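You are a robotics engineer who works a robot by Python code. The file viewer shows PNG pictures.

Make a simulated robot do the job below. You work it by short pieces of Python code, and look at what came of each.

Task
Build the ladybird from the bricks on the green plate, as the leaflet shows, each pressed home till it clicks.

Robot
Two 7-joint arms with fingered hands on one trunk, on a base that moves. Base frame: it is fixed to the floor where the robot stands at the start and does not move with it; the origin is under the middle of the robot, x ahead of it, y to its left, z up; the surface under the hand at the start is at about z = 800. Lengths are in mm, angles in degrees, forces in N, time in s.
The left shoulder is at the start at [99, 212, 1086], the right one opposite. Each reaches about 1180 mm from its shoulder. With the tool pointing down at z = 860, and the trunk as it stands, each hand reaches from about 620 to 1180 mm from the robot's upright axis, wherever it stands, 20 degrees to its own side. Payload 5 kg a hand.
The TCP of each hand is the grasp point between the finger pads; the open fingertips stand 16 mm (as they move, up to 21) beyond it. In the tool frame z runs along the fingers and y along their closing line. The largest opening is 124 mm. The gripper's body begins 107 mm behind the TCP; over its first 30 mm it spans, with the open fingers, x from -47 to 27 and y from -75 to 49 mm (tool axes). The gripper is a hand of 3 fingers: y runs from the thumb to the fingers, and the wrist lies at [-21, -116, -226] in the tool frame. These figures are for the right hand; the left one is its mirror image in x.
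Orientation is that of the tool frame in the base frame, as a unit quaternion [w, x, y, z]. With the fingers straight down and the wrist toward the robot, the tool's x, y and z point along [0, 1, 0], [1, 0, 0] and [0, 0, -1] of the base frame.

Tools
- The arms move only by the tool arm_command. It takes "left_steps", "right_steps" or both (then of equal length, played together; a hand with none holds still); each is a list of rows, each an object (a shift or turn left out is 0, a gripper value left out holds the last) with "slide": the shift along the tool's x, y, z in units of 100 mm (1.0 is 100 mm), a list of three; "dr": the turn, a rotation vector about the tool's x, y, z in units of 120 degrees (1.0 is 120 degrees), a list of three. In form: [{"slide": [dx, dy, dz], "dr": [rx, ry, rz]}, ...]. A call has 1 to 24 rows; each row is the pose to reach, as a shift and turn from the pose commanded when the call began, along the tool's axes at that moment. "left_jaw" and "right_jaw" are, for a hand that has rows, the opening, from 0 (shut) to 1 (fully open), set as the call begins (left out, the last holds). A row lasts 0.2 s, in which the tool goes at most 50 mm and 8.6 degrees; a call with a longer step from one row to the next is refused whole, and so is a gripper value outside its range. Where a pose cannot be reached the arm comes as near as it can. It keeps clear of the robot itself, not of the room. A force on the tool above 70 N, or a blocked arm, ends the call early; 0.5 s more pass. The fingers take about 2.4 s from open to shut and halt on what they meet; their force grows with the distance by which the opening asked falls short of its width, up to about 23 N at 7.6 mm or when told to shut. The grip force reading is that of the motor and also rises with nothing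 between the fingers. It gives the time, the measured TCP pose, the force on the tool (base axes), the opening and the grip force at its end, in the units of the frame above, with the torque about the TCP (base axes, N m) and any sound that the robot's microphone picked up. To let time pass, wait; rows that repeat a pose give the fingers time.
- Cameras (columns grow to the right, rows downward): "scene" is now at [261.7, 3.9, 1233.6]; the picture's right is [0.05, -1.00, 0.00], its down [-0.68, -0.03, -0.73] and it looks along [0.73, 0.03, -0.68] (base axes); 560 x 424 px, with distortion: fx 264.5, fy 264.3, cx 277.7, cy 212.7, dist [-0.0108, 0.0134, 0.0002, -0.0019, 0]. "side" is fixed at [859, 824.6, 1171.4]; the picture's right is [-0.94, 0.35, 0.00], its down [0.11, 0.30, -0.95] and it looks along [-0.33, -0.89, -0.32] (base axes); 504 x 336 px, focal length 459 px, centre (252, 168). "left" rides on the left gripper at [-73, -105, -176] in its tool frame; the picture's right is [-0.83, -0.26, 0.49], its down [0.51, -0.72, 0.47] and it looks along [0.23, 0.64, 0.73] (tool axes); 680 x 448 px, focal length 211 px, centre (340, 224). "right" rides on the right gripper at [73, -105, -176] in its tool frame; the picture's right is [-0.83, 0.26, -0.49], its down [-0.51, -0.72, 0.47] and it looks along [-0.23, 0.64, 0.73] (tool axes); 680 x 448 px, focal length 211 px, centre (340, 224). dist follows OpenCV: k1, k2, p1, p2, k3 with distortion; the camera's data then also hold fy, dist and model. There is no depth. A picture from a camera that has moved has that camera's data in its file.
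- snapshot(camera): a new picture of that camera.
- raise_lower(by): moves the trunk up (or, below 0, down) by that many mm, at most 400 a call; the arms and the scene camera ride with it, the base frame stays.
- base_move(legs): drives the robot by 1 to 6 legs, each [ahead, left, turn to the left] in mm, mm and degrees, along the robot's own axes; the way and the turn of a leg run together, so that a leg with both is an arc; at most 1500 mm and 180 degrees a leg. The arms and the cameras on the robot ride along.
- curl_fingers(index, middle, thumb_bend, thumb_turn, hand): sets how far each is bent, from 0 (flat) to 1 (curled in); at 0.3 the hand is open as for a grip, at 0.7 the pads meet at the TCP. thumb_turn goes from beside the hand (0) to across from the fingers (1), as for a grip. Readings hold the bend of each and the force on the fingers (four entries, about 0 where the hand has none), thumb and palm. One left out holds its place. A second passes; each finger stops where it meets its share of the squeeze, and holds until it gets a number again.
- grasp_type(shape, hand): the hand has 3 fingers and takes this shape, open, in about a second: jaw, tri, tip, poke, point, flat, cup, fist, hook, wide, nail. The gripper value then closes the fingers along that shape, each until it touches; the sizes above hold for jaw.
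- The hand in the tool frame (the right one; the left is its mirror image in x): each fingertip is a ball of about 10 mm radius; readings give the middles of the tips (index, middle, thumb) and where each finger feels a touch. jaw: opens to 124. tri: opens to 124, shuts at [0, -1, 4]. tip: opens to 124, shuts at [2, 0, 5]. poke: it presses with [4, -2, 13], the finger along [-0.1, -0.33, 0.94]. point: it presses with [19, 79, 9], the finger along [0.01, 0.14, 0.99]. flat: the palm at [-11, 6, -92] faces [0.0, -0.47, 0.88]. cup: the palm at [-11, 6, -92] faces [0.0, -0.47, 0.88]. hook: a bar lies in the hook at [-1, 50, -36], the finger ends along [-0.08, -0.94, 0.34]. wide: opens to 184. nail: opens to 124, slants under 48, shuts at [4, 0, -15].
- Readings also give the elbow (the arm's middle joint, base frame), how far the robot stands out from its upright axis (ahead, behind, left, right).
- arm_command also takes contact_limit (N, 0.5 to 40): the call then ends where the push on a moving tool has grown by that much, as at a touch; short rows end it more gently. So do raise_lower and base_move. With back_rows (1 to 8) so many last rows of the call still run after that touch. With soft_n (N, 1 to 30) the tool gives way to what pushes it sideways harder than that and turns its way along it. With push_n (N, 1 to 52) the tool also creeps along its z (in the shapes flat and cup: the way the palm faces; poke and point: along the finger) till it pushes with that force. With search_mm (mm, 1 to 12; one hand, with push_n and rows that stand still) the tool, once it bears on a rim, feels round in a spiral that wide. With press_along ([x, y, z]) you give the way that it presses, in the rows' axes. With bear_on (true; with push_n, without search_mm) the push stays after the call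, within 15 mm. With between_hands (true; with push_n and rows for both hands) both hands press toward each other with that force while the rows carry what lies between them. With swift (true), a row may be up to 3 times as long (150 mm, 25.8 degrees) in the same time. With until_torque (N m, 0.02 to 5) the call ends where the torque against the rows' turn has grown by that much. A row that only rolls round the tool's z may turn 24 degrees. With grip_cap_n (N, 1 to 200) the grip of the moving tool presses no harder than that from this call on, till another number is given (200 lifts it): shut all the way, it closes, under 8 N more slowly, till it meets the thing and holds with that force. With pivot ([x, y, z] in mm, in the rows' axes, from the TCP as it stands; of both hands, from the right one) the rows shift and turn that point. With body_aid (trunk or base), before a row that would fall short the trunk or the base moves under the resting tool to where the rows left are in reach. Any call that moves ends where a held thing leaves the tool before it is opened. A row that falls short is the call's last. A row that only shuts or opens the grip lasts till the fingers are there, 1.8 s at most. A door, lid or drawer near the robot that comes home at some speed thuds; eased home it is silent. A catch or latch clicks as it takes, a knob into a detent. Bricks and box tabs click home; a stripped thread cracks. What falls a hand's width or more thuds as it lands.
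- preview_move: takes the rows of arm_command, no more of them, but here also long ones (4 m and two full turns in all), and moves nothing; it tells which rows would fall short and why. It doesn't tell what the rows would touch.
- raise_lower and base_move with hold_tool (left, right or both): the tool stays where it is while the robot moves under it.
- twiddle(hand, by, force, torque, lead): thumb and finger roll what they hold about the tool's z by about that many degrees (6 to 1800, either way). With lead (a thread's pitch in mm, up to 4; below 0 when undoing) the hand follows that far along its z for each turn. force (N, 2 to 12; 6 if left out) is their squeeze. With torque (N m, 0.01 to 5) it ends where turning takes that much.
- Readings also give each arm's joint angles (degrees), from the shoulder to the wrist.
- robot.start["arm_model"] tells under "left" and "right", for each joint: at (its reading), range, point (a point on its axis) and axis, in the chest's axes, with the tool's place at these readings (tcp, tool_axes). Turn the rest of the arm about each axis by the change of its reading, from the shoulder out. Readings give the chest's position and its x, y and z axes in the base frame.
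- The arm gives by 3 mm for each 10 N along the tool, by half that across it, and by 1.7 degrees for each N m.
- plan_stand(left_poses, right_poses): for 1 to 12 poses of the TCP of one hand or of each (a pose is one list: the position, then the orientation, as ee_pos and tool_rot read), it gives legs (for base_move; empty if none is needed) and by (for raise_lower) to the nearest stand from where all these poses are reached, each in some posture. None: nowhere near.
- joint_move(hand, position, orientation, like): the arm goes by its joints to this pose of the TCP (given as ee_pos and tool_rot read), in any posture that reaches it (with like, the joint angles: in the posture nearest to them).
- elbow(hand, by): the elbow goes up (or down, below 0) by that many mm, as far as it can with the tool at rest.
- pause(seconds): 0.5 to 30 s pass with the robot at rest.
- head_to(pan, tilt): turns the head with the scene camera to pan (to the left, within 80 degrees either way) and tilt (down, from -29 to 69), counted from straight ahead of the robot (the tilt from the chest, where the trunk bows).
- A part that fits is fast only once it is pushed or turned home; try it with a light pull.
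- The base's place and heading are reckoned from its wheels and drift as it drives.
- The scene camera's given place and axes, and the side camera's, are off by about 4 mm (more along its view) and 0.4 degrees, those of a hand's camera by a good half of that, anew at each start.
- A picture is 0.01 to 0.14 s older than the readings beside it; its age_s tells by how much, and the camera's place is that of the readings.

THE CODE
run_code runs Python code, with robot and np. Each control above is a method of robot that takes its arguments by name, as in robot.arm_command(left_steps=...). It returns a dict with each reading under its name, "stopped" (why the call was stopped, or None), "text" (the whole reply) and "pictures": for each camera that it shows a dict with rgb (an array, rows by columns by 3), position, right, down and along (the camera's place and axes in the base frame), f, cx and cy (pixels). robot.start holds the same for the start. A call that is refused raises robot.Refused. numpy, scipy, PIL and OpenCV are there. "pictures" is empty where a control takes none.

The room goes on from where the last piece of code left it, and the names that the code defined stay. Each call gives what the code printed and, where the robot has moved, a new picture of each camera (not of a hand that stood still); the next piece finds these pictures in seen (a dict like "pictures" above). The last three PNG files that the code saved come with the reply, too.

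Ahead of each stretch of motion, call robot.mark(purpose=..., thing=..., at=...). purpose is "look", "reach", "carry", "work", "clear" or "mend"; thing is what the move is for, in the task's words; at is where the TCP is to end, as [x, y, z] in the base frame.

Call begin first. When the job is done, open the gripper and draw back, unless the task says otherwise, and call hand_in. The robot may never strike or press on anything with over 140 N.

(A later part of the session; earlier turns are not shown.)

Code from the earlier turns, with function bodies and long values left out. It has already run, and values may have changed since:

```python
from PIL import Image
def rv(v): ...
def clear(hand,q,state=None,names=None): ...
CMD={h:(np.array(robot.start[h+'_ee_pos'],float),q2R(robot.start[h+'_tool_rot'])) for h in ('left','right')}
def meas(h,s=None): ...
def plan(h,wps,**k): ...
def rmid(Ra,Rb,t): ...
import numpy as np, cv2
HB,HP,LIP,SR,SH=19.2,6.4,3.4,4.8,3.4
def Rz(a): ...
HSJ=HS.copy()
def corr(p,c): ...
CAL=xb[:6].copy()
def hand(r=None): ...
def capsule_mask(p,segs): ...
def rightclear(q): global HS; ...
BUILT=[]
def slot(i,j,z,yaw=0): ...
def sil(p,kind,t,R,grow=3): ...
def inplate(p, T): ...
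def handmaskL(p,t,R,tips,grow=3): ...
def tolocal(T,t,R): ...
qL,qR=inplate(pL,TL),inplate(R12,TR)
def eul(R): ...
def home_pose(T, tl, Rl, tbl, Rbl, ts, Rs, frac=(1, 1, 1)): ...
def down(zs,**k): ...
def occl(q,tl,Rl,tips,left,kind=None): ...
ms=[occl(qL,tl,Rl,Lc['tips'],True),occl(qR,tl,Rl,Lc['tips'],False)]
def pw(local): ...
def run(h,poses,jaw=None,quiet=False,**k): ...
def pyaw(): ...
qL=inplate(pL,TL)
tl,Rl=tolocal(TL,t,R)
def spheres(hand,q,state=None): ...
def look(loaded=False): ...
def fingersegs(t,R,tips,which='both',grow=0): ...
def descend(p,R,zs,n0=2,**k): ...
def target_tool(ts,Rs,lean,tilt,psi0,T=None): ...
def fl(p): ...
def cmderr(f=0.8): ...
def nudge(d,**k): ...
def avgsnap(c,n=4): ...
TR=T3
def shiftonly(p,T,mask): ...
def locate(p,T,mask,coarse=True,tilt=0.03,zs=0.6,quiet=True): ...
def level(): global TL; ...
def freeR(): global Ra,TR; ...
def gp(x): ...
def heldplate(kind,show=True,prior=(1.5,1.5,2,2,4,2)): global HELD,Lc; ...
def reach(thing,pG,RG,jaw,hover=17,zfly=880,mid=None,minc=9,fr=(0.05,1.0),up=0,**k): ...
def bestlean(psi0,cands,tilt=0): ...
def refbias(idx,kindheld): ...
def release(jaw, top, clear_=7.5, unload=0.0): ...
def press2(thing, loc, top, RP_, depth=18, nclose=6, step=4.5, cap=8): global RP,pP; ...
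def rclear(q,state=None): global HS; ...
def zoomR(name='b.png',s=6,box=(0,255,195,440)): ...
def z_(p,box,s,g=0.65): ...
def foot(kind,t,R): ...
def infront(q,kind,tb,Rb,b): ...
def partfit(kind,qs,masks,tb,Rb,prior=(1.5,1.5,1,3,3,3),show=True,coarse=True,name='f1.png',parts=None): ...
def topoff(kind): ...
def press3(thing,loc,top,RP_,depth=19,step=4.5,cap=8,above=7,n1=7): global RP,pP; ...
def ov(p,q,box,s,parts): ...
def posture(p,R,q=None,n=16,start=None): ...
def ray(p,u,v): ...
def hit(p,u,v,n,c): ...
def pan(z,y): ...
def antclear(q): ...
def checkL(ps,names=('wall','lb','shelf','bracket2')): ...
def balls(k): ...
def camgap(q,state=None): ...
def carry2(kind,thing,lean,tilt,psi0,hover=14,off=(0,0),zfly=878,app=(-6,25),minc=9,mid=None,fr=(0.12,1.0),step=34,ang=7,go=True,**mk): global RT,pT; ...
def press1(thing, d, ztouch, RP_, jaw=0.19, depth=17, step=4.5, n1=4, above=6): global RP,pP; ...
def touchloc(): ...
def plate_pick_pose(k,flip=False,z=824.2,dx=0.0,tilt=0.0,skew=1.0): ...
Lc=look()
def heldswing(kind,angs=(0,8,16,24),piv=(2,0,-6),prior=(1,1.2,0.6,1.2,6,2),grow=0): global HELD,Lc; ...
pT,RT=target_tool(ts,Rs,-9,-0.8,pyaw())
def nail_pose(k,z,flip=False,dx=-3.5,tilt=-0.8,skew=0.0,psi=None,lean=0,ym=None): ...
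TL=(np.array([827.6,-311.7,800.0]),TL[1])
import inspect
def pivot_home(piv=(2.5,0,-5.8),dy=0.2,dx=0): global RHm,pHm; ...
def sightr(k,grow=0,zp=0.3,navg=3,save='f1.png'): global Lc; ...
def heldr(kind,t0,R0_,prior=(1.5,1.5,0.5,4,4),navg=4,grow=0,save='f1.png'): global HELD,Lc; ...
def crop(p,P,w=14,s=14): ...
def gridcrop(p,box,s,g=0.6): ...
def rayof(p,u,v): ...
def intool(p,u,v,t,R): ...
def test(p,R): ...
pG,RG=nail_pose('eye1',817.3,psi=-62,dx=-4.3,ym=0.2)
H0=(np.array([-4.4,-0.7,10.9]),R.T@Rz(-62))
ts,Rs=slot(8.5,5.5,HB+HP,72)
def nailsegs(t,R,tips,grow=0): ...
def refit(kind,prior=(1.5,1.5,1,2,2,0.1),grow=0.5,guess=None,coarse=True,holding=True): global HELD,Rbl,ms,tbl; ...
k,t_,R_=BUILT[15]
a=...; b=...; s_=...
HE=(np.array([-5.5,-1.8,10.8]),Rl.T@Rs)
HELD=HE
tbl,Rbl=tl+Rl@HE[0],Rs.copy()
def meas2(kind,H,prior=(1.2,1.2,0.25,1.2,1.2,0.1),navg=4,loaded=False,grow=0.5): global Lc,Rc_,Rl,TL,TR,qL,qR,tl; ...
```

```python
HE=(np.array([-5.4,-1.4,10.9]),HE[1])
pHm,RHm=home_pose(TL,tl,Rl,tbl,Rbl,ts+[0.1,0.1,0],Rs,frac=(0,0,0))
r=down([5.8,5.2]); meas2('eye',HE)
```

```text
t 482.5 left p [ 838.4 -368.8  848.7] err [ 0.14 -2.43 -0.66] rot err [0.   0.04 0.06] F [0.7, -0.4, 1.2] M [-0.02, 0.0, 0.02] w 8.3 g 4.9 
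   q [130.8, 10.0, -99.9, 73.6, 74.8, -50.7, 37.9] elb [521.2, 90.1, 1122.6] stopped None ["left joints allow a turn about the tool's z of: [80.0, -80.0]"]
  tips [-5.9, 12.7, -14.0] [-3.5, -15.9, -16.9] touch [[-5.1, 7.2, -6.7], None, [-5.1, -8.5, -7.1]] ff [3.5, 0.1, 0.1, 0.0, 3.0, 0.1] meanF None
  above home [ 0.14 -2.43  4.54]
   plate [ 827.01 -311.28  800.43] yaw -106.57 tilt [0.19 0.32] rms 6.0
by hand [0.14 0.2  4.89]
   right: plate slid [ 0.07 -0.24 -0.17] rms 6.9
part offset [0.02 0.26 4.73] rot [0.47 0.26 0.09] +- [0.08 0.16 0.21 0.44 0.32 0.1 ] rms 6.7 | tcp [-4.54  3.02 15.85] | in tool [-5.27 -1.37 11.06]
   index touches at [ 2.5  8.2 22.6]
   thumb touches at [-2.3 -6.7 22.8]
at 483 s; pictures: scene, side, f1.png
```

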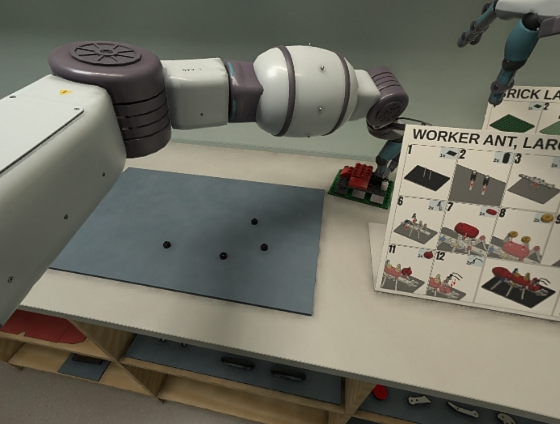

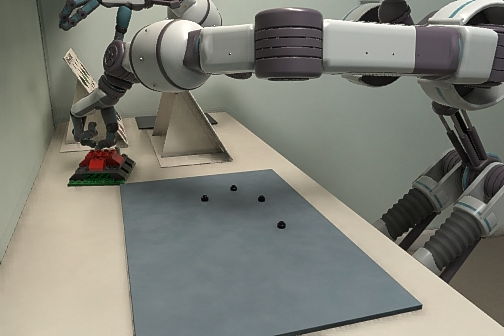

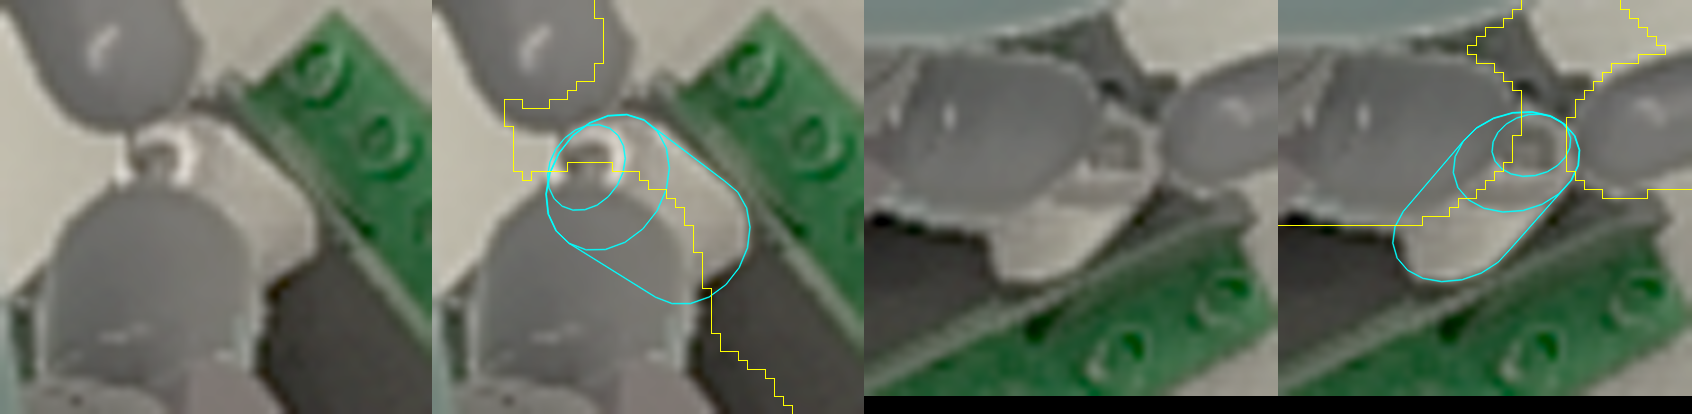

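```python
p0,R0=CMD['left']; d=Rz(pyaw())@np.array([0,-0.2,0])
r=run('left',[(p0+d-[0,0,z],R0) for z in (1,2,2.8)]); hand(r); meas2('eye',HE)
o=tbl-ts
if abs(o[0])<0.7 and abs(o[1])<0.7:
    p0,R0=CMD['left']
    robot.mark(purpose='work',thing='white round eye (second)',at=fl(meas('left')[0]-[0,0,4]))
    r=run('left',[(p0-[0,0,z],R0) for z in (0.3,1.5,3.5,6,8.5,10)],grip_cap_n=14); hand(r); meas2('eye',HE,loaded=True,prior=(1.2,1.2,0.6,1.2,1.2,0.1))
```

```text
t 483.5 left p [ 838.  -367.   847.7] err [-0.07 -0.69  1.14] rot err [0.   0.04 0.06] F [0.0, 0.5, 2.2] M [-0.01, 0.0, 0.0] w 8.4 g 4.9 
   q [130.6, 10.0, -99.8, 73.5, 74.8, -50.7, 37.8] elb [520.9, 88.9, 1120.3] stopped None ["left joints allow a turn about the tool's z of: [80.0, -80.0]"]
  tips [-5.9, 12.7, -14.0] [-3.5, -15.9, -16.9] touch [[-5.1, 6.8, -6.5], None, [-4.3, -9.3, -7.2]] ff [4.0, 0.0, 0.1, 0.0, 4.2, 0.1] meanF None
   plate [ 825.67 -310.8   800.46] yaw -106.65 tilt [0.21 0.36] rms 5.9
by hand [-0.78  1.27  3.31]
   right: plate slid [-0.18 -0.32 -0.2 ] rms 6.9
part offset [-0.36  1.18  3.3 ] rot [-0.77 -2.31  0.24] +- [0.08 0.17 0.22 0.55 0.36 0.1 ] rms 6.7 | tcp [-5.48  4.08 14.26] | in tool [-5.83 -1.35 10.9 ]
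   index touches at [ 1.5  8.9 20.8]
   thumb touches at [-4.2 -6.2 21.3]
at 483 s; pictures: scene, side, f1.png
```

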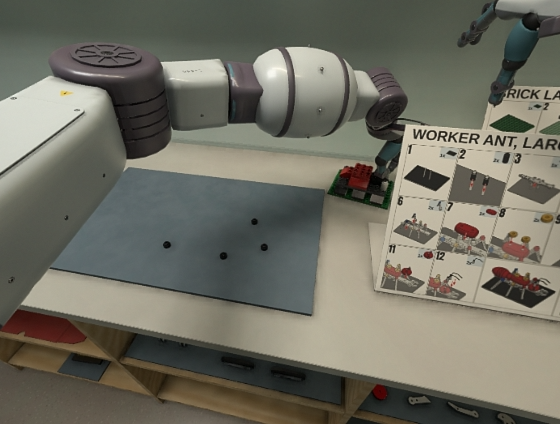

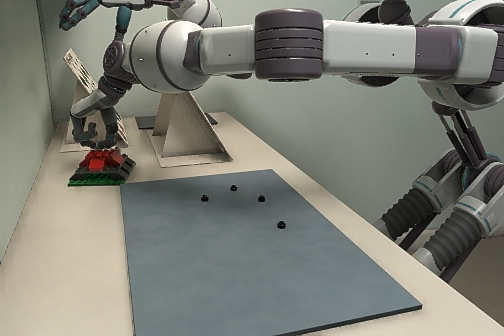

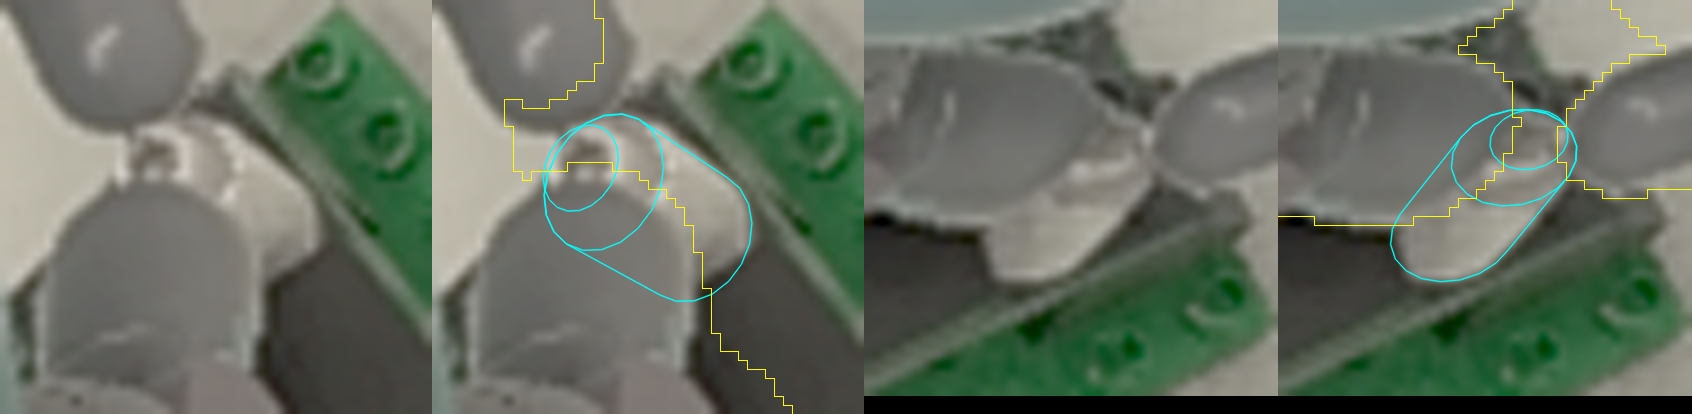

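```python
r=nudge([0.8,-1.0,-0.3]); hand(r); meas2('eye',HE)
```

```text
t 484.0 left p [ 836.6 -368.   845.6] err [-0.28 -1.21 -0.66] rot err [0.   0.04 0.06] F [0.9, 0.2, 0.9] M [0.0, -0.01, 0.04] w 8.4 g 5.1 
   q [130.6, 10.1, -99.8, 73.8, 74.5, -50.7, 38.1] elb [520.9, 88.9, 1120.3] stopped None ["left joints allow a turn about the tool's z of: [80.0, -80.0]"]
  tips [-5.9, 12.7, -14.0] [-3.5, -15.9, -16.9] touch [[-6.0, 6.6, -5.8], None, [-5.8, -9.1, -6.1]] ff [4.1, 0.1, 0.1, 0.1, 2.9, 0.1] meanF None
   plate [ 825.6  -311.08  799.79] yaw -106.72 tilt [0.21 0.36] rms 5.8
by hand [0.19 0.21 2.56]
   right: plate slid [-0.05 -0.34  0.07] rms 7.1
part offset [0.25 0.52 2.3 ] rot [2.18 4.04 0.26] +- [0.09 0.17 0.21 0.69 0.41 0.1 ] rms 6.9 | tcp [-4.49  3.02 13.52] | in tool [-5.36 -1.09 11.17]
   index touches at [ 3.2  7.4 19.4]
   thumb touches at [-1.7 -7.5 19.5]
at 484 s; pictures: scene, side, f1.png
```

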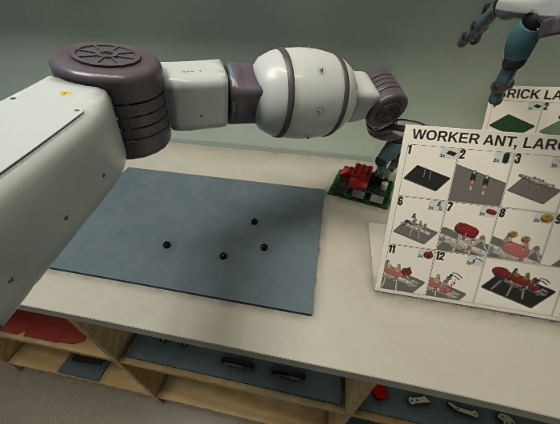

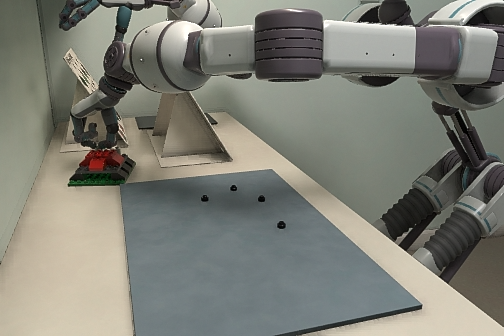

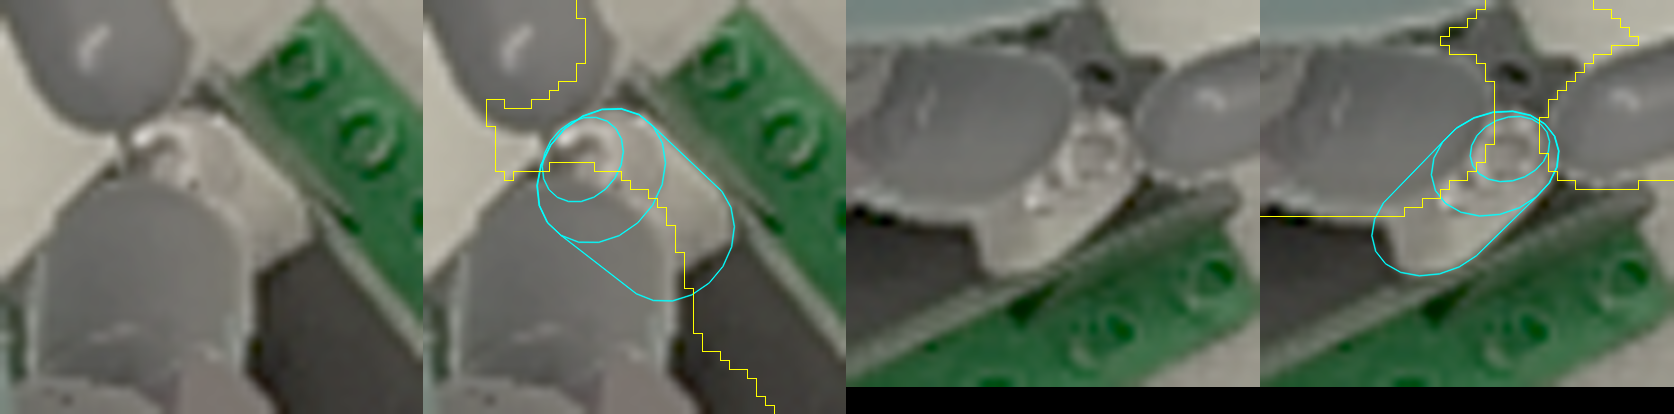

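```python
p0,R0=CMD['left']
robot.mark(purpose='work',thing='white round eye (second)',at=fl(meas('left')[0]-[0,0,4]))
r=run('left',[(p0-[0,0,z],R0) for z in (0.8,2,4,6.5,9,10.5)],grip_cap_n=14); hand(r); meas2('eye',HE,loaded=True,prior=(1.2,1.2,0.6,1.2,1.2,0.1))
```

```text
t 485.5 left p [ 838.3 -365.8  842.1] err [1.42 0.99 6.34] rot err [-0.3  -0.12  0.06] F [1.7, 2.7, 13.3] M [-0.07, 0.08, -0.05] w 8.1 g 13.8 
   q [130.1, 10.2, -99.7, 73.7, 74.0, -50.3, 38.2] elb [522.8, 92.8, 1120.2] stopped None ["left joints allow a turn about the tool's z of: [80.0, -80.0]", 'heard: click']
  tips [-5.9, 12.7, -14.0] [-4.1, -15.9, -16.4] touch [[-6.7, 7.4, -7.4], None, [-6.0, -8.8, -6.0]] ff [17.8, 0.0, 0.0, 0.0, 17.1, 0.0] meanF None
   plate [ 826.27 -310.3   800.09] yaw -106.79 tilt [0.13 0.33] rms 6.0
by hand [-1.41  0.87 -0.99]
   right: plate slid [-0.46 -0.14 -0.08] rms 7.4
part offset [ 0.31  0.34 -1.04] rot [ 0.13 -1.33  0.37] +- [0.1  0.27 0.37 0.66 0.37 0.1 ] rms 6.9 | tcp [-6.15  3.64  9.95] | in tool [-7.2  -1.39 10.94]
   index touches at [ 2.5  8.5 17.4]
   thumb touches at [-3.1 -6.7 15.8]
at 486 s; pictures: scene, left, side, f1.png
```

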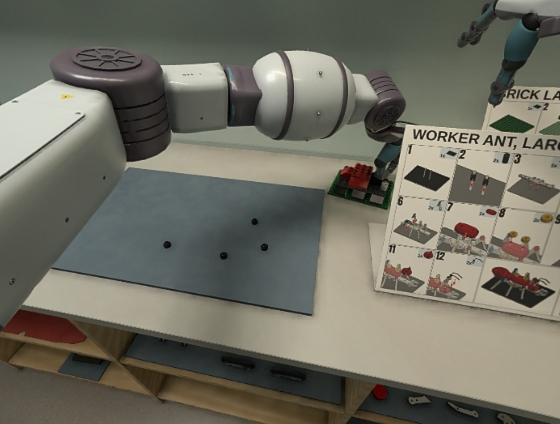

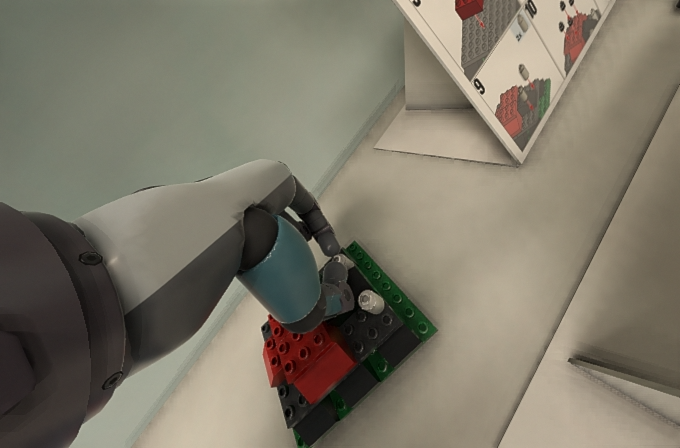

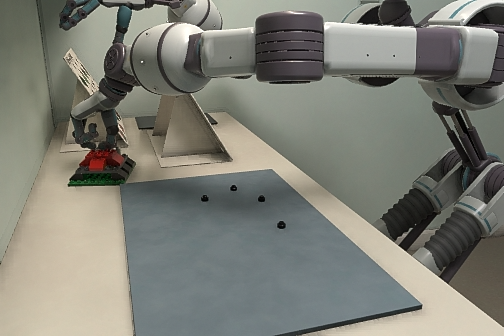

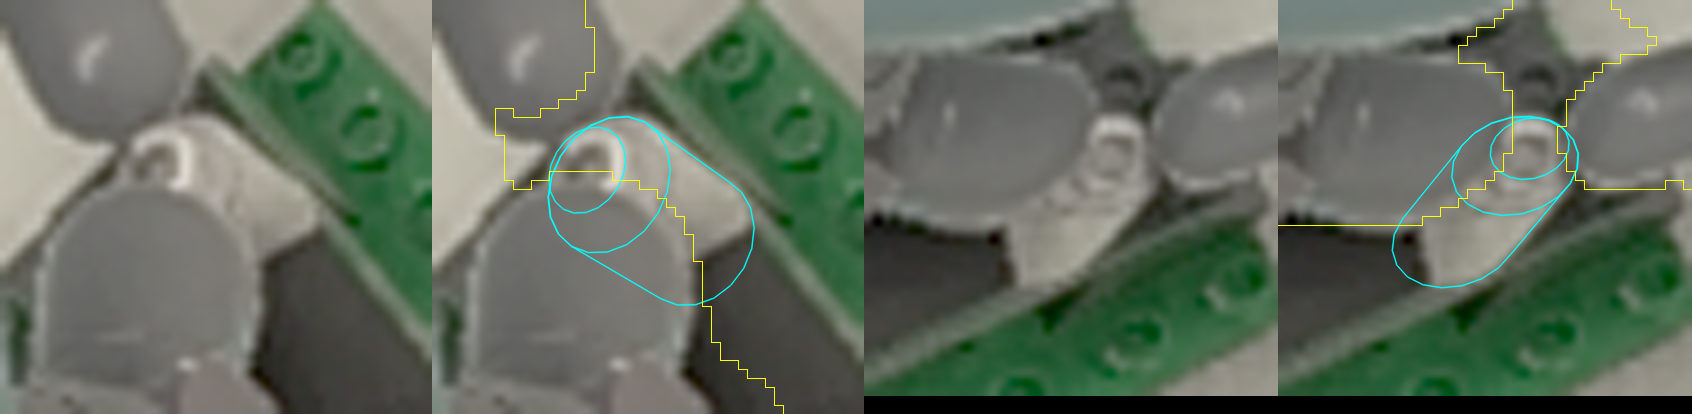

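```python
BUILT.append(('eye',ts.copy(),Rs.copy())); print(len(BUILT))
Image.fromarray(z_(Lc,(460,0,630,170),6,0.8)).save('a.png')
import glob,os
print([ (f,os.path.getsize(f)) for f in sorted(glob.glob('*.png'))])
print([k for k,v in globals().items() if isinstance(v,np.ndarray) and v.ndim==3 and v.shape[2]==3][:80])
```

```text
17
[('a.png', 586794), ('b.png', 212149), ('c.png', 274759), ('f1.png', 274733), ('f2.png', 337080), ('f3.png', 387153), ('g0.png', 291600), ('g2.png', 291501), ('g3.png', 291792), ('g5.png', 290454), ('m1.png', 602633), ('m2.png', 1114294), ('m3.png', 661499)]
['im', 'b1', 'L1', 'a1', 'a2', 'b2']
at 486 s; pictures: a.png
```

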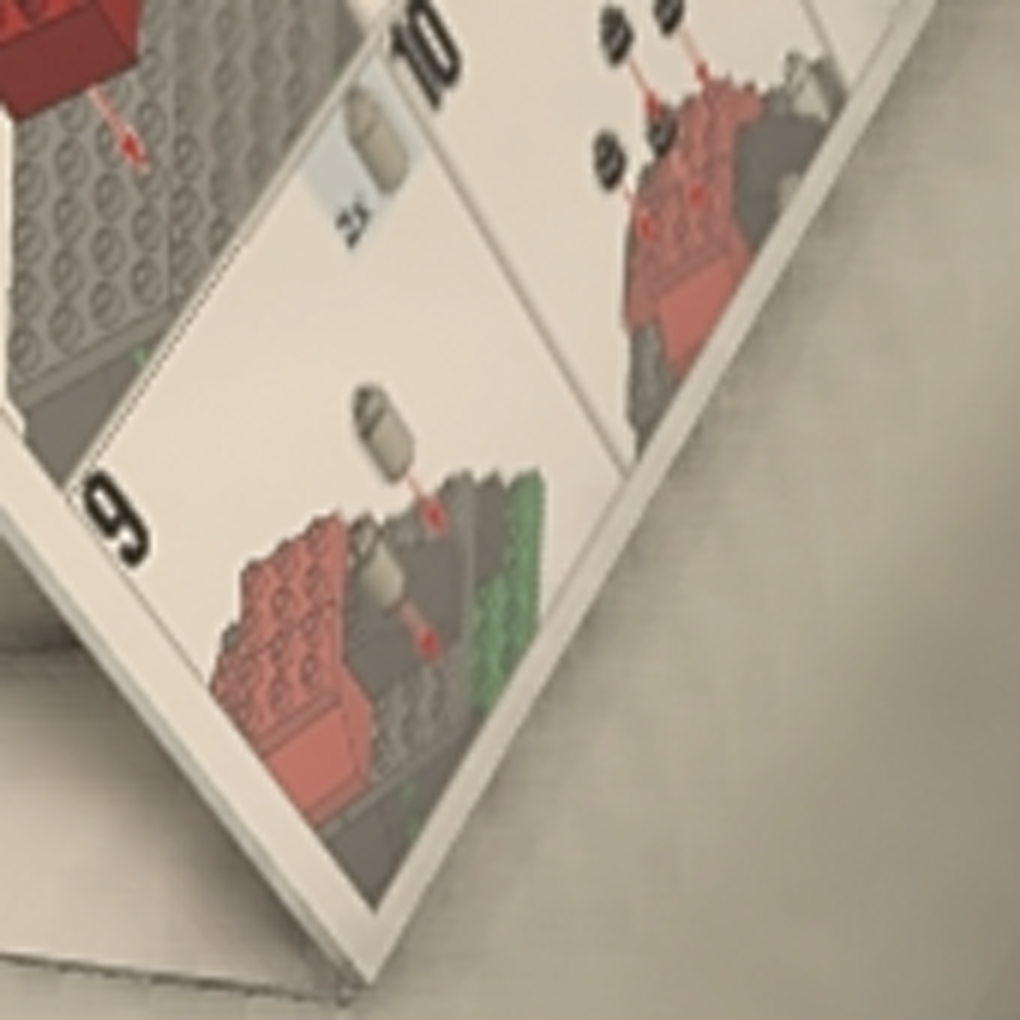

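```python
def letgo(thing,jaw=0.15,up=24):
    p0,R0=CMD['left']; pm=meas('left')[0]
    robot.mark(purpose='clear',thing=thing,at=fl(pm+[0,0,up]))
    r=run('left',[(np.r_[p0[:2],pm[2]-1.5],R0),(np.r_[p0[:2],pm[2]+1.0],R0)])
    if r['stopped']: return r
    p0,R0=CMD['left']
    r=run('left',[(p0,R0),(p0+[0,0,2],R0),(p0+[0,0,up*0.42],R0),(p0+[0,0,up],R0)],jaw=jaw); hand(r); return r
def goto_spot(k,thing,psi=-62,hover=17,zfly=888):
    global pG,RG
    pG,RG=nail_pose(k,804.3,psi=psi,dx=-4,ym=-0.3)
    p0,R0=CMD['left']; d=pG-p0; L=np.linalg.norm(d[:2])
    ps=plan('left',[(np.r_[p0[:2]+40/L*d[:2],max(zfly,p0[2])],rmid(R0,RG,0.05),25),(np.r_[p0[:2]+125/L*d[:2],max(zfly,p0[2])-6],rmid(R0,RG,0.5),40),(np.r_[pG[:2]-35/L*d[:2],pG[2]+hover+22],RG,30),(pG+[0,0,hover],RG)],soft=True,step=38,ang=7)
    c=checkL(ps)
    if c<9 or len(ps)>24: print('NOT RUN'); return
    robot.mark(purpose='reach',thing=thing,at=fl(pG))
    r=run('left',ps,jaw=0.22); hand(r); sightr(k); return r
r=letgo('white round eye (second)',up=26)
if not r['stopped']: r=goto_spot('spot1','black round spot (first)')
```

```text
t 486.2 left p [ 835.8 -367.5  843.8] err [-1.08 -0.71  0.7 ] rot err [ 0.11  0.09 -0.1 ] F [0.4, 0.3, 1.4] M [-0.03, -0.01, -0.01] w 6.5 g 14.3 
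   q [130.1, 10.1, -99.5, 73.7, 74.1, -50.8, 38.1] elb [523.3, 93.0, 1120.2] stopped None ["left joints allow a turn about the tool's z of: [80.0, -80.0]"]
t 488.3 left p [ 836.4 -368.6  869.5] err [-0.48 -1.81  0.4 ] rot err [ 0.11  0.09 -0.1 ] F [0.4, -0.1, 0.2] M [-0.01, -0.01, 0.01] w 18.7 g 0.1 
   q [132.5, 10.2, -99.2, 74.1, 76.3, -52.0, 37.4] elb [520.7, 90.6, 1134.5] stopped None ["left joints allow a turn about the tool's z of: [80.0, -80.0]"]
  tips [-5.3, 20.0, -14.0] [-3.6, -20.3, -16.5] touch None ff [0.0, 0.0, 0.0, 0.1, 0.0, 0.1] meanF None
14 rows {'lb': (139, 5), 'wall': (93, 5), 'shelf': (154, 12), 'bracket2': (215, 8), 'ant': (-3, 9)} right arm 97 elbow z 1093 q [128.  56. -98. 113.  93. -46.  -7.] q6max 52 ikerr 0.1
NOT RUN
at 488 s; pictures: scene, left, side
```

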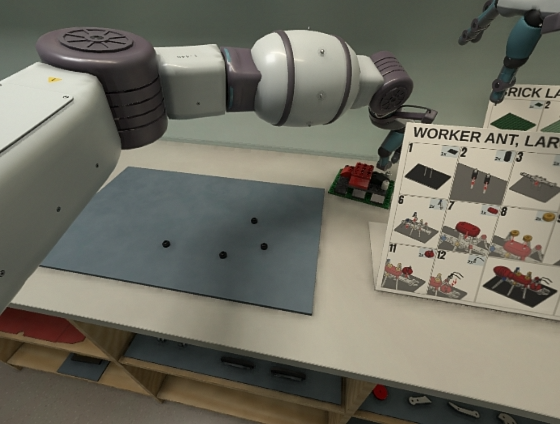

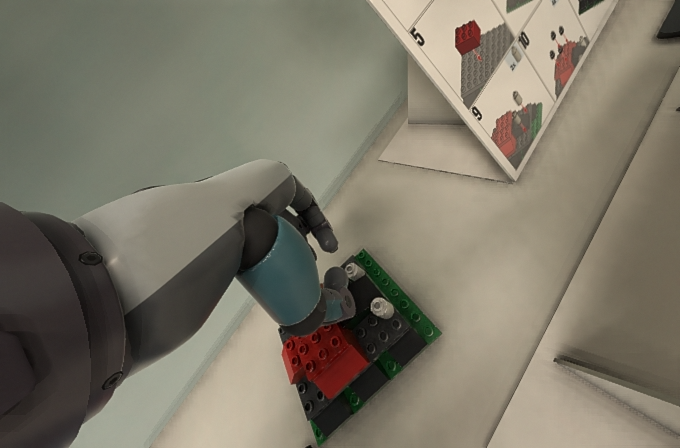

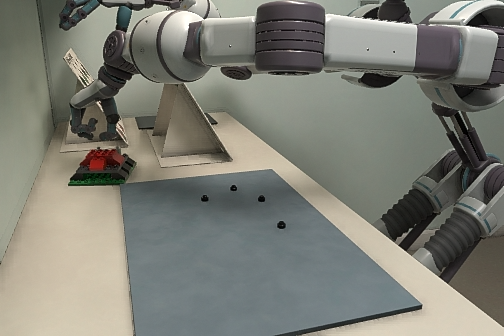

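```python
L10=avgsnap('left',6); Image.fromarray(z_(L10,(525,10,605,110),10,0.8)).save('a.png')
def goto_spot(k,thing,psi=-62,hover=17,zfly=884,via=None):
    global pG,RG
    pG,RG=nail_pose(k,804.3,psi=psi,dx=-4,ym=-0.3)
    p0,R0=CMD['left']; zf=max(zfly,p0[2]); v=np.array(via if via is not None else p0[:2]+0.3*(pG-p0)[:2]); d=pG[:2]-v; L=np.linalg.norm(d); d0=v-p0[:2]
    ps=plan('left',[(np.r_[p0[:2]+0.25*d0,zf],rmid(R0,RG,0.2),20),(np.r_[v,zf-4],rmid(R0,RG,0.8),50),(np.r_[pG[:2]-35/L*d,pG[2]+hover+20],RG,30),(pG+[0,0,hover],RG)],soft=True,step=38,ang=7)
    c=checkL(ps)
    if c<12 or len(ps)>24: print('NOT RUN'); return
    robot.mark(purpose='reach',thing=thing,at=fl(pG))
    r=run('left',ps,jaw=0.22); hand(r); sightr(k); return r
r=goto_spot('spot1','black round spot (first)',via=(815,-255))
```

```text
14 rows {'lb': (139, 5), 'wall': (91, 5), 'shelf': (164, 12), 'bracket2': (174, 10), 'ant': (14, 9)} right arm 100 elbow z 1085 q [126.  57. -96. 113.  92. -47.  -7.] q6max 52 ikerr 0.2
t 491.7 left p [648.1 -42.5 820.3] err [-0.64 -0.81 -1.  ] rot err [-0.16  0.04  0.24] F [0.8, -0.3, -1.1] M [-0.02, -0.01, -0.03] w 26.1 g 0.0 
   q [125.3, 56.4, -94.9, 113.1, 91.5, -47.5, -6.4] elb [341.1, 424.0, 1081.8] stopped None ["left joints allow a turn about the tool's z of: [170.0, -160.0]"]
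  tips [-4.0, 24.7, -14.5] [-3.4, -24.3, -15.5] touch None ff [0.1, 0.0, 0.0, 0.0, 0.0, 0.1] meanF None
spot1 [643.73 -42.68 806.89] +- [0.2  0.16 0.29] was [645.  -43.2] rms 5.5 tool-cmd [-0.36 -0.56 -0.85] in tool [-4.28 -2.04 13.54]
at 492 s; pictures: scene, left, side, a.png, f1.png
```

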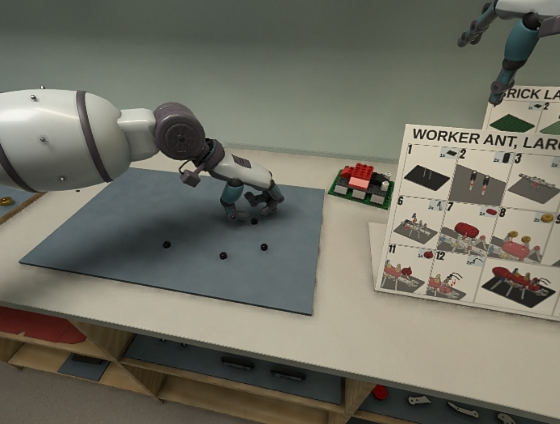

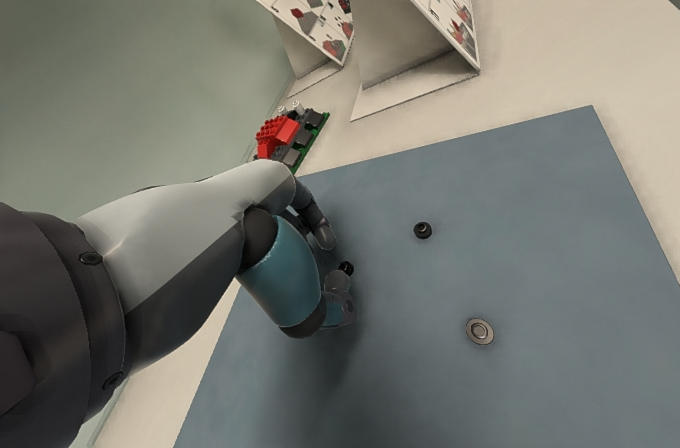

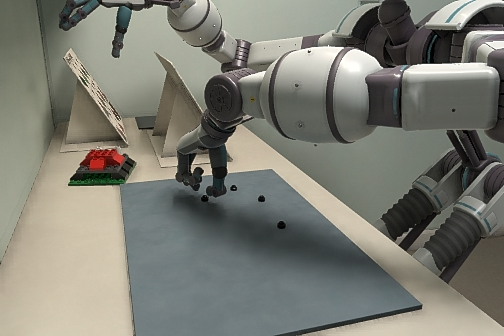

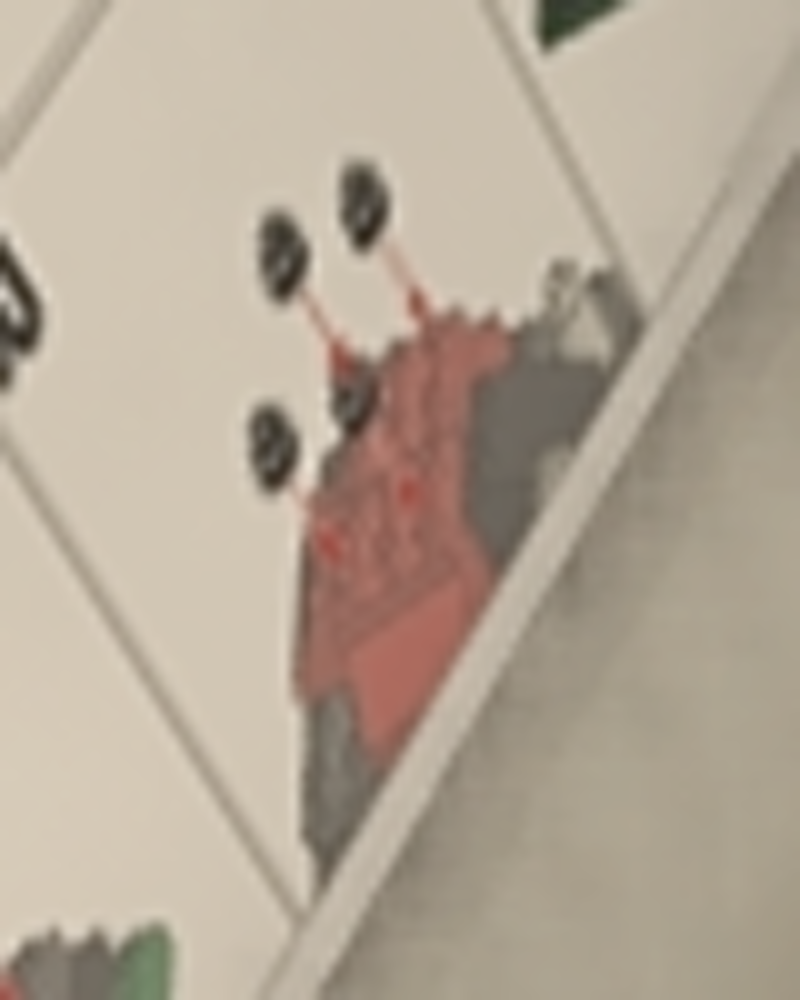

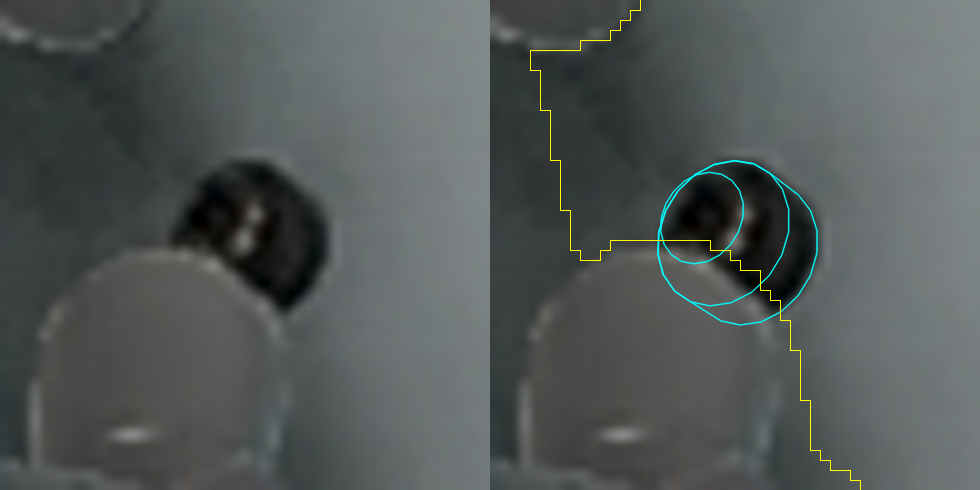

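```python
pG,RG=nail_pose('spot1',804.4,psi=-62,dx=-3.8,ym=-0.5)
r=descend(pG-cmderr(0.6),RG,[12,7,3,0.8,0],jaw=0.14); sightr('spot1')
```

```text
t 493.0 left p [647.5 -41.7 803.6] err [-0.07 -0.64 -1.31] rot err [-0.16  0.04  0.24] F [-0.5, 0.4, 0.8] M [-0.01, 0.02, 0.01] w 16.2 g 0.0 
   q [125.2, 56.2, -96.6, 113.0, 90.7, -45.8, -6.4] elb [341.9, 422.7, 1080.1] stopped None ["left joints allow a turn about the tool's z of: [170.0, -160.0]"]
  tips [-4.8, 18.3, -14.1] [-2.3, -19.3, -16.2] touch None ff [0.1, 0.1, 0.1, 0.1, 0.1, 0.1] meanF None
  above target [-0.07 -0.64 -1.31]
spot1 [643.54 -42.38 806.98] +- [0.23 0.2  0.29] was [643.7 -42.7] rms 5.7 tool-cmd [-0.02 -0.61 -1.18] in tool [-3.88 -1.22 -3.27]
at 493 s; pictures: scene, left, side, f1.png
```

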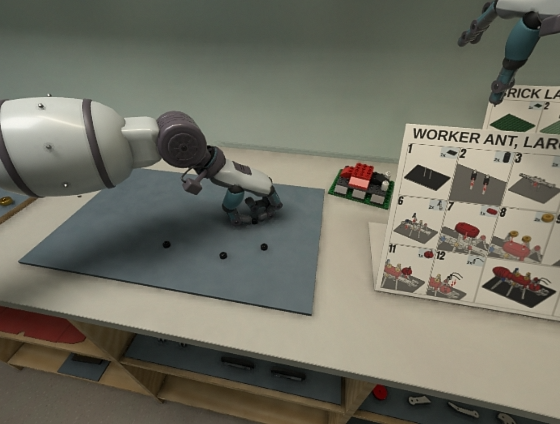

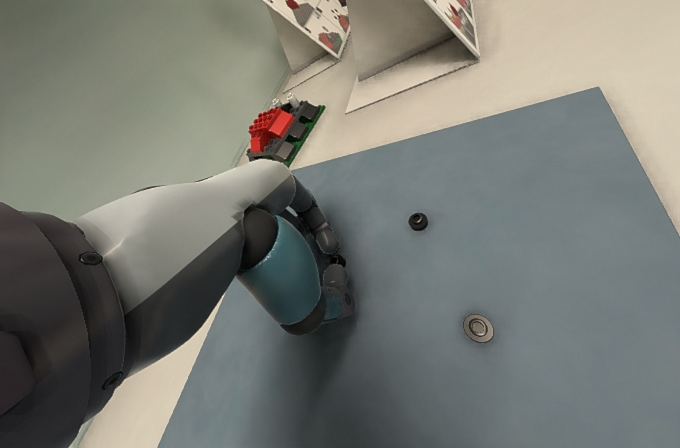

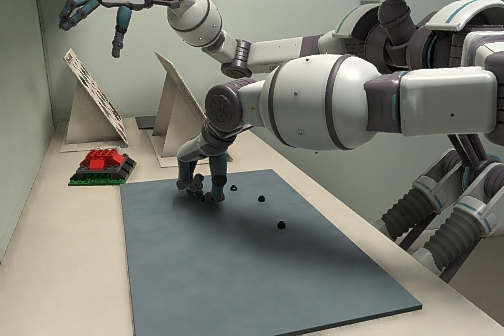

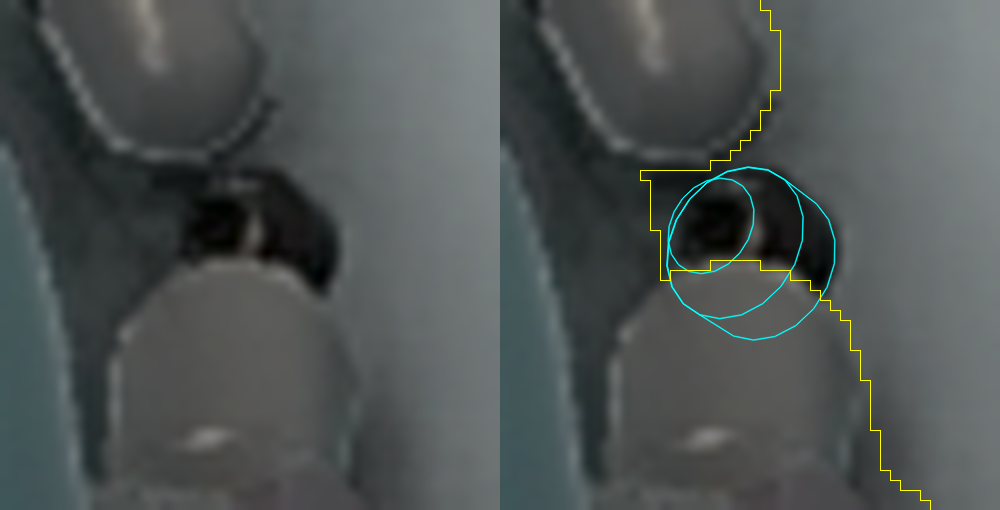

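```python
def take_spot(thing,dp=(0,0,0)):
    global HELD,H0
    p0,R0=CMD['left']; p1=p0+R0@np.array(dp,float)
    r=run('left',[(p1,R0)]*(3 if np.any(dp) else 1),jaw=0.0,grip_cap_n=3.5); hand(r)
    tc=r.get('left_touch')
    if not tc or tc[0] is None or tc[2] is None or not 6<r['left_grip_width']<13: print('CHECK'); return r
    robot.mark(purpose='carry',thing=thing,at=fl(pw(ts)+[0,0,1]))
    r=run('left',[(p1+[0,0,z],R0) for z in (0.8,1.8,3,5,9,15)],grip_cap_n=5); hand(r)
    t,R=look()['tool']; heldr('spot',t+R@np.array([-4.4,-0.9,-1.9]),Rz(-62),prior=(1,1,0.5,3,3),navg=6); return r
ts,Rs=slot(3.5,5.5,2*HB+2*HP,45)
r=take_spot('black round spot (first)')
```

```text
t 493.9 left p [647.5 -41.8 803.9] err [-0.07 -0.74 -1.01] rot err [-0.16  0.04  0.24] F [-0.1, 0.2, 2.0] M [0.0, -0.01, 0.0] w 9.9 g 3.6 
   q [125.2, 56.2, -96.6, 113.0, 90.7, -45.8, -6.4] elb [343.8, 420.1, 1079.1] stopped None ["left joints allow a turn about the tool's z of: [170.0, -160.0]"]
  tips [-5.7, 13.9, -15.0] [-3.4, -16.1, -17.6] touch [[-4.5, 7.5, -9.8], None, [-4.5, -9.1, -10.0]] ff [2.4, 0.1, 0.1, 0.0, 2.3, 0.1] meanF [0.07, 0.21, 0.67]
t 495.6 left p [647.4 -42.1 818.7] err [-0.17 -1.04 -1.21] rot err [-0.02 -0.04  0.24] F [-0.1, -0.6, 0.3] M [0.03, -0.01, -0.01] w 6.6 g 4.9 
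   q [125.9, 56.4, -95.7, 113.2, 91.5, -47.0, -6.3] elb [341.8, 421.9, 1084.6] stopped None ["left joints allow a turn about the tool's z of: [170.0, -160.0]"]
  tips [-5.8, 13.9, -14.1] [-3.1, -15.1, -16.1] touch [[-5.7, 7.3, -5.8], None, [-4.8, -7.2, -6.2]] ff [3.6, 0.1, 0.1, 0.0, 3.7, 0.0] meanF None
fit [-0.98  0.38  0.03  3.57  0.72] +- [0.21 0.3  0.43 2.15 1.67] rms 4.6 | top in tool [-5.38 -0.43 -8.27] bottom [-5.3  -0.92 -1.89] axis in world [ 1.06 -3.48]
at 496 s; pictures: scene, left, side, f1.png
```

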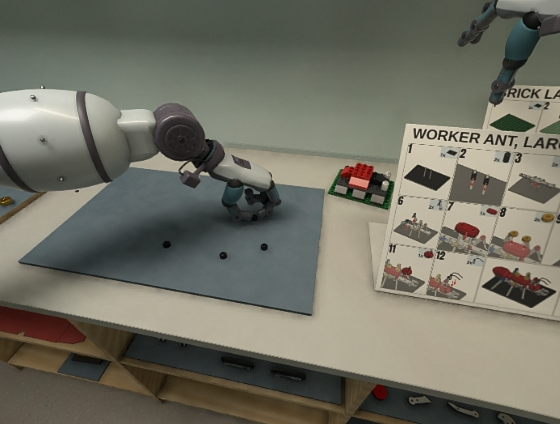

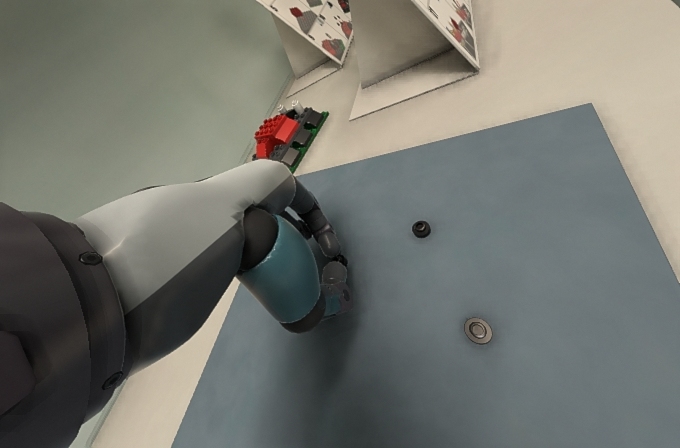

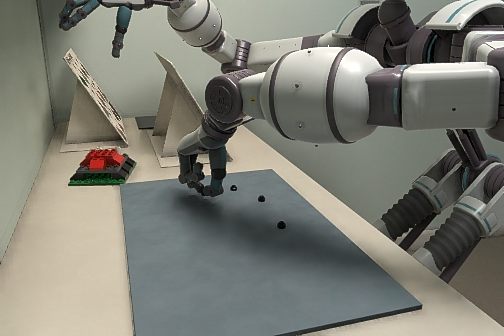

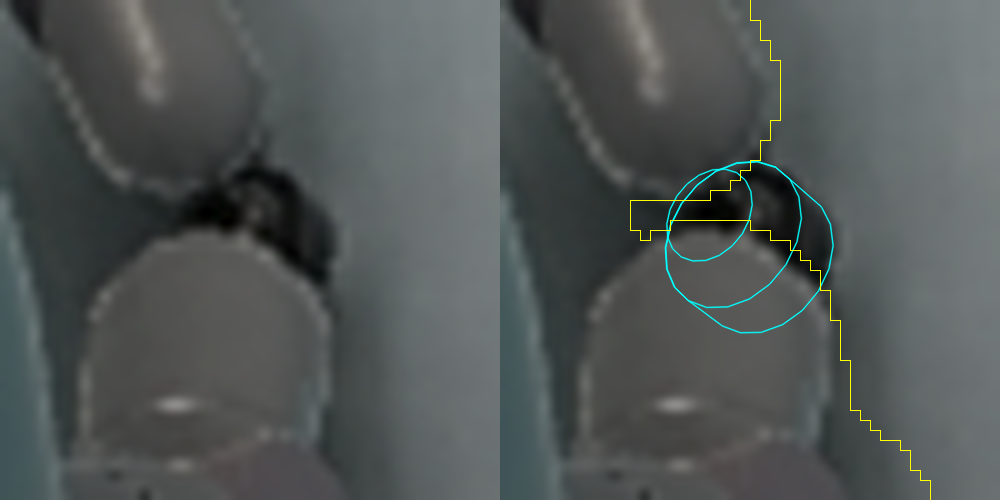

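```python
t,R=Lc['tool']; HS=(np.array([-5.4,-0.8,-1.9]),R.T@Rz(-62)); HELD=HS
def carry3(thing,h=45,hover=11,zfly=884,go=True):
    global pT,RT
    pT,RT=target_tool(ts,Rs,0,-0.8,pyaw()+h); pH=pT+[0,0,hover]
    p0,R0=CMD['left']; d=pT-p0; L=np.linalg.norm(d[:2]); u=d[:2]/L; ua=np.array([0.35,-0.94])
    ps=plan('left',[(np.r_[p0[:2]+50*u,zfly-22],rmid(R0,RT,0.1),35),(np.r_[pH[:2]-110*ua,zfly+2],rmid(R0,RT,0.7),50),(np.r_[pH[:2]-22*ua,zfly],RT,20),(pH,RT)],soft=True,step=34,ang=7)
    c=checkL(ps); print('target',pT)
    if c<12 or len(ps)>24 or not go: print('NOT RUN'); return None
    robot.mark(purpose='carry',thing=thing,at=fl(pT+[0,0,3]))
    r=run('left',ps); hand(r)
    if not r['stopped']: meas2('spot',HS,prior=(1.2,1.2,0.4,3,3,0.1))
    return r
r=carry3('black round spot (first)')
```

```text
Traceback (most recent call last):
  File "code359", line 7, in carry3
    c=checkL(ps); print('target',pT)
  File "code256", line 4, in checkL
    q,e=ik('left',p,R,q); emax=max(emax,e); rc=min(rc,rightclear(q)); ez=min(ez,fk('left',q)[2][3][2]); q6=max(q6,abs(q[5]))
                                                      ~~~~~~~~~~^^^
  File "code53", line 10, in rightclear
    Cl,rl,_,_=spheres('left',q); global HS; hs=HS; HS=HSJ; Cr,rr_,_,_=spheres('right',st['right_joint angles']); HS=hs
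              ~~~~~~~^^^^^^^^^^
  File "code83", line 3, in spheres
    p,R,pts,ax=fk(hand,q,state); hs=HS.copy()
                                    ^^^^^^^
AttributeError: 'tuple' object has no attribute 'copy'
at 496 s; pictures: none, as the robot has not moved
```

```python
HSP=HS
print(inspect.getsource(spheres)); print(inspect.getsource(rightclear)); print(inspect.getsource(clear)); print(HSJ)
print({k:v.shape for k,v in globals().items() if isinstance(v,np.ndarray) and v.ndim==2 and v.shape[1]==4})
import linecache,re
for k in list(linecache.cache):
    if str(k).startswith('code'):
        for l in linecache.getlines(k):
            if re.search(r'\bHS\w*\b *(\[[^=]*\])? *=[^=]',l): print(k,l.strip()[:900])
```

```text
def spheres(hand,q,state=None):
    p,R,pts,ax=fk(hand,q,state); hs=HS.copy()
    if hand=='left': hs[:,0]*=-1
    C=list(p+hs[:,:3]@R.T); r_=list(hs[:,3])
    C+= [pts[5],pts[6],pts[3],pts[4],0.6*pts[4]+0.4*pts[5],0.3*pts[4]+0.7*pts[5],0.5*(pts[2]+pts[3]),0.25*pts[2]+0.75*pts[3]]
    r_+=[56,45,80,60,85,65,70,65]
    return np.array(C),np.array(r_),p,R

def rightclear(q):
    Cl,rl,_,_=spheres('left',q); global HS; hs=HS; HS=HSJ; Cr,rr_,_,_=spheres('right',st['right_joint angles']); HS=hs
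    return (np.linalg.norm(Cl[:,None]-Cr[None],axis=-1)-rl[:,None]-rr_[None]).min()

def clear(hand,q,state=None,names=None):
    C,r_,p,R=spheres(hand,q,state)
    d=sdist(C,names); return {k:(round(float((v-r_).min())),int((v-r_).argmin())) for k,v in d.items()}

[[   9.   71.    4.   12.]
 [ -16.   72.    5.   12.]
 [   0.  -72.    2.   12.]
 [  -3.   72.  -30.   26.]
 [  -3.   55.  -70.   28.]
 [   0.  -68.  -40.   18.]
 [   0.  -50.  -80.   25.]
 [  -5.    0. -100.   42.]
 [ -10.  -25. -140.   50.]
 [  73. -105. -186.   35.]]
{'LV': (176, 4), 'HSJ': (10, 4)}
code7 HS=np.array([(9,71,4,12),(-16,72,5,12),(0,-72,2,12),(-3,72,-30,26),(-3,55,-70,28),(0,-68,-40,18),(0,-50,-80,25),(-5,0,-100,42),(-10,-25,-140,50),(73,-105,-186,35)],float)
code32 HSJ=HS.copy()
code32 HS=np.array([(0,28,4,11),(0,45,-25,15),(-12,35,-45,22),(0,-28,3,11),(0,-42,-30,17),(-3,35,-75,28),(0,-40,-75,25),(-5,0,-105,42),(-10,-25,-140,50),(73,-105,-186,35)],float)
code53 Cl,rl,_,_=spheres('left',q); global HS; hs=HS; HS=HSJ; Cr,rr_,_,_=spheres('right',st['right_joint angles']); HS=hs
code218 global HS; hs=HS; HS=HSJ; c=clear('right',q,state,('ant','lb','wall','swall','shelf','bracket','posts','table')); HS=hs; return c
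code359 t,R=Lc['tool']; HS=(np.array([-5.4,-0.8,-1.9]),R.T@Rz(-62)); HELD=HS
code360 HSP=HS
at 496 s; pictures: none, as the robot has not moved
```

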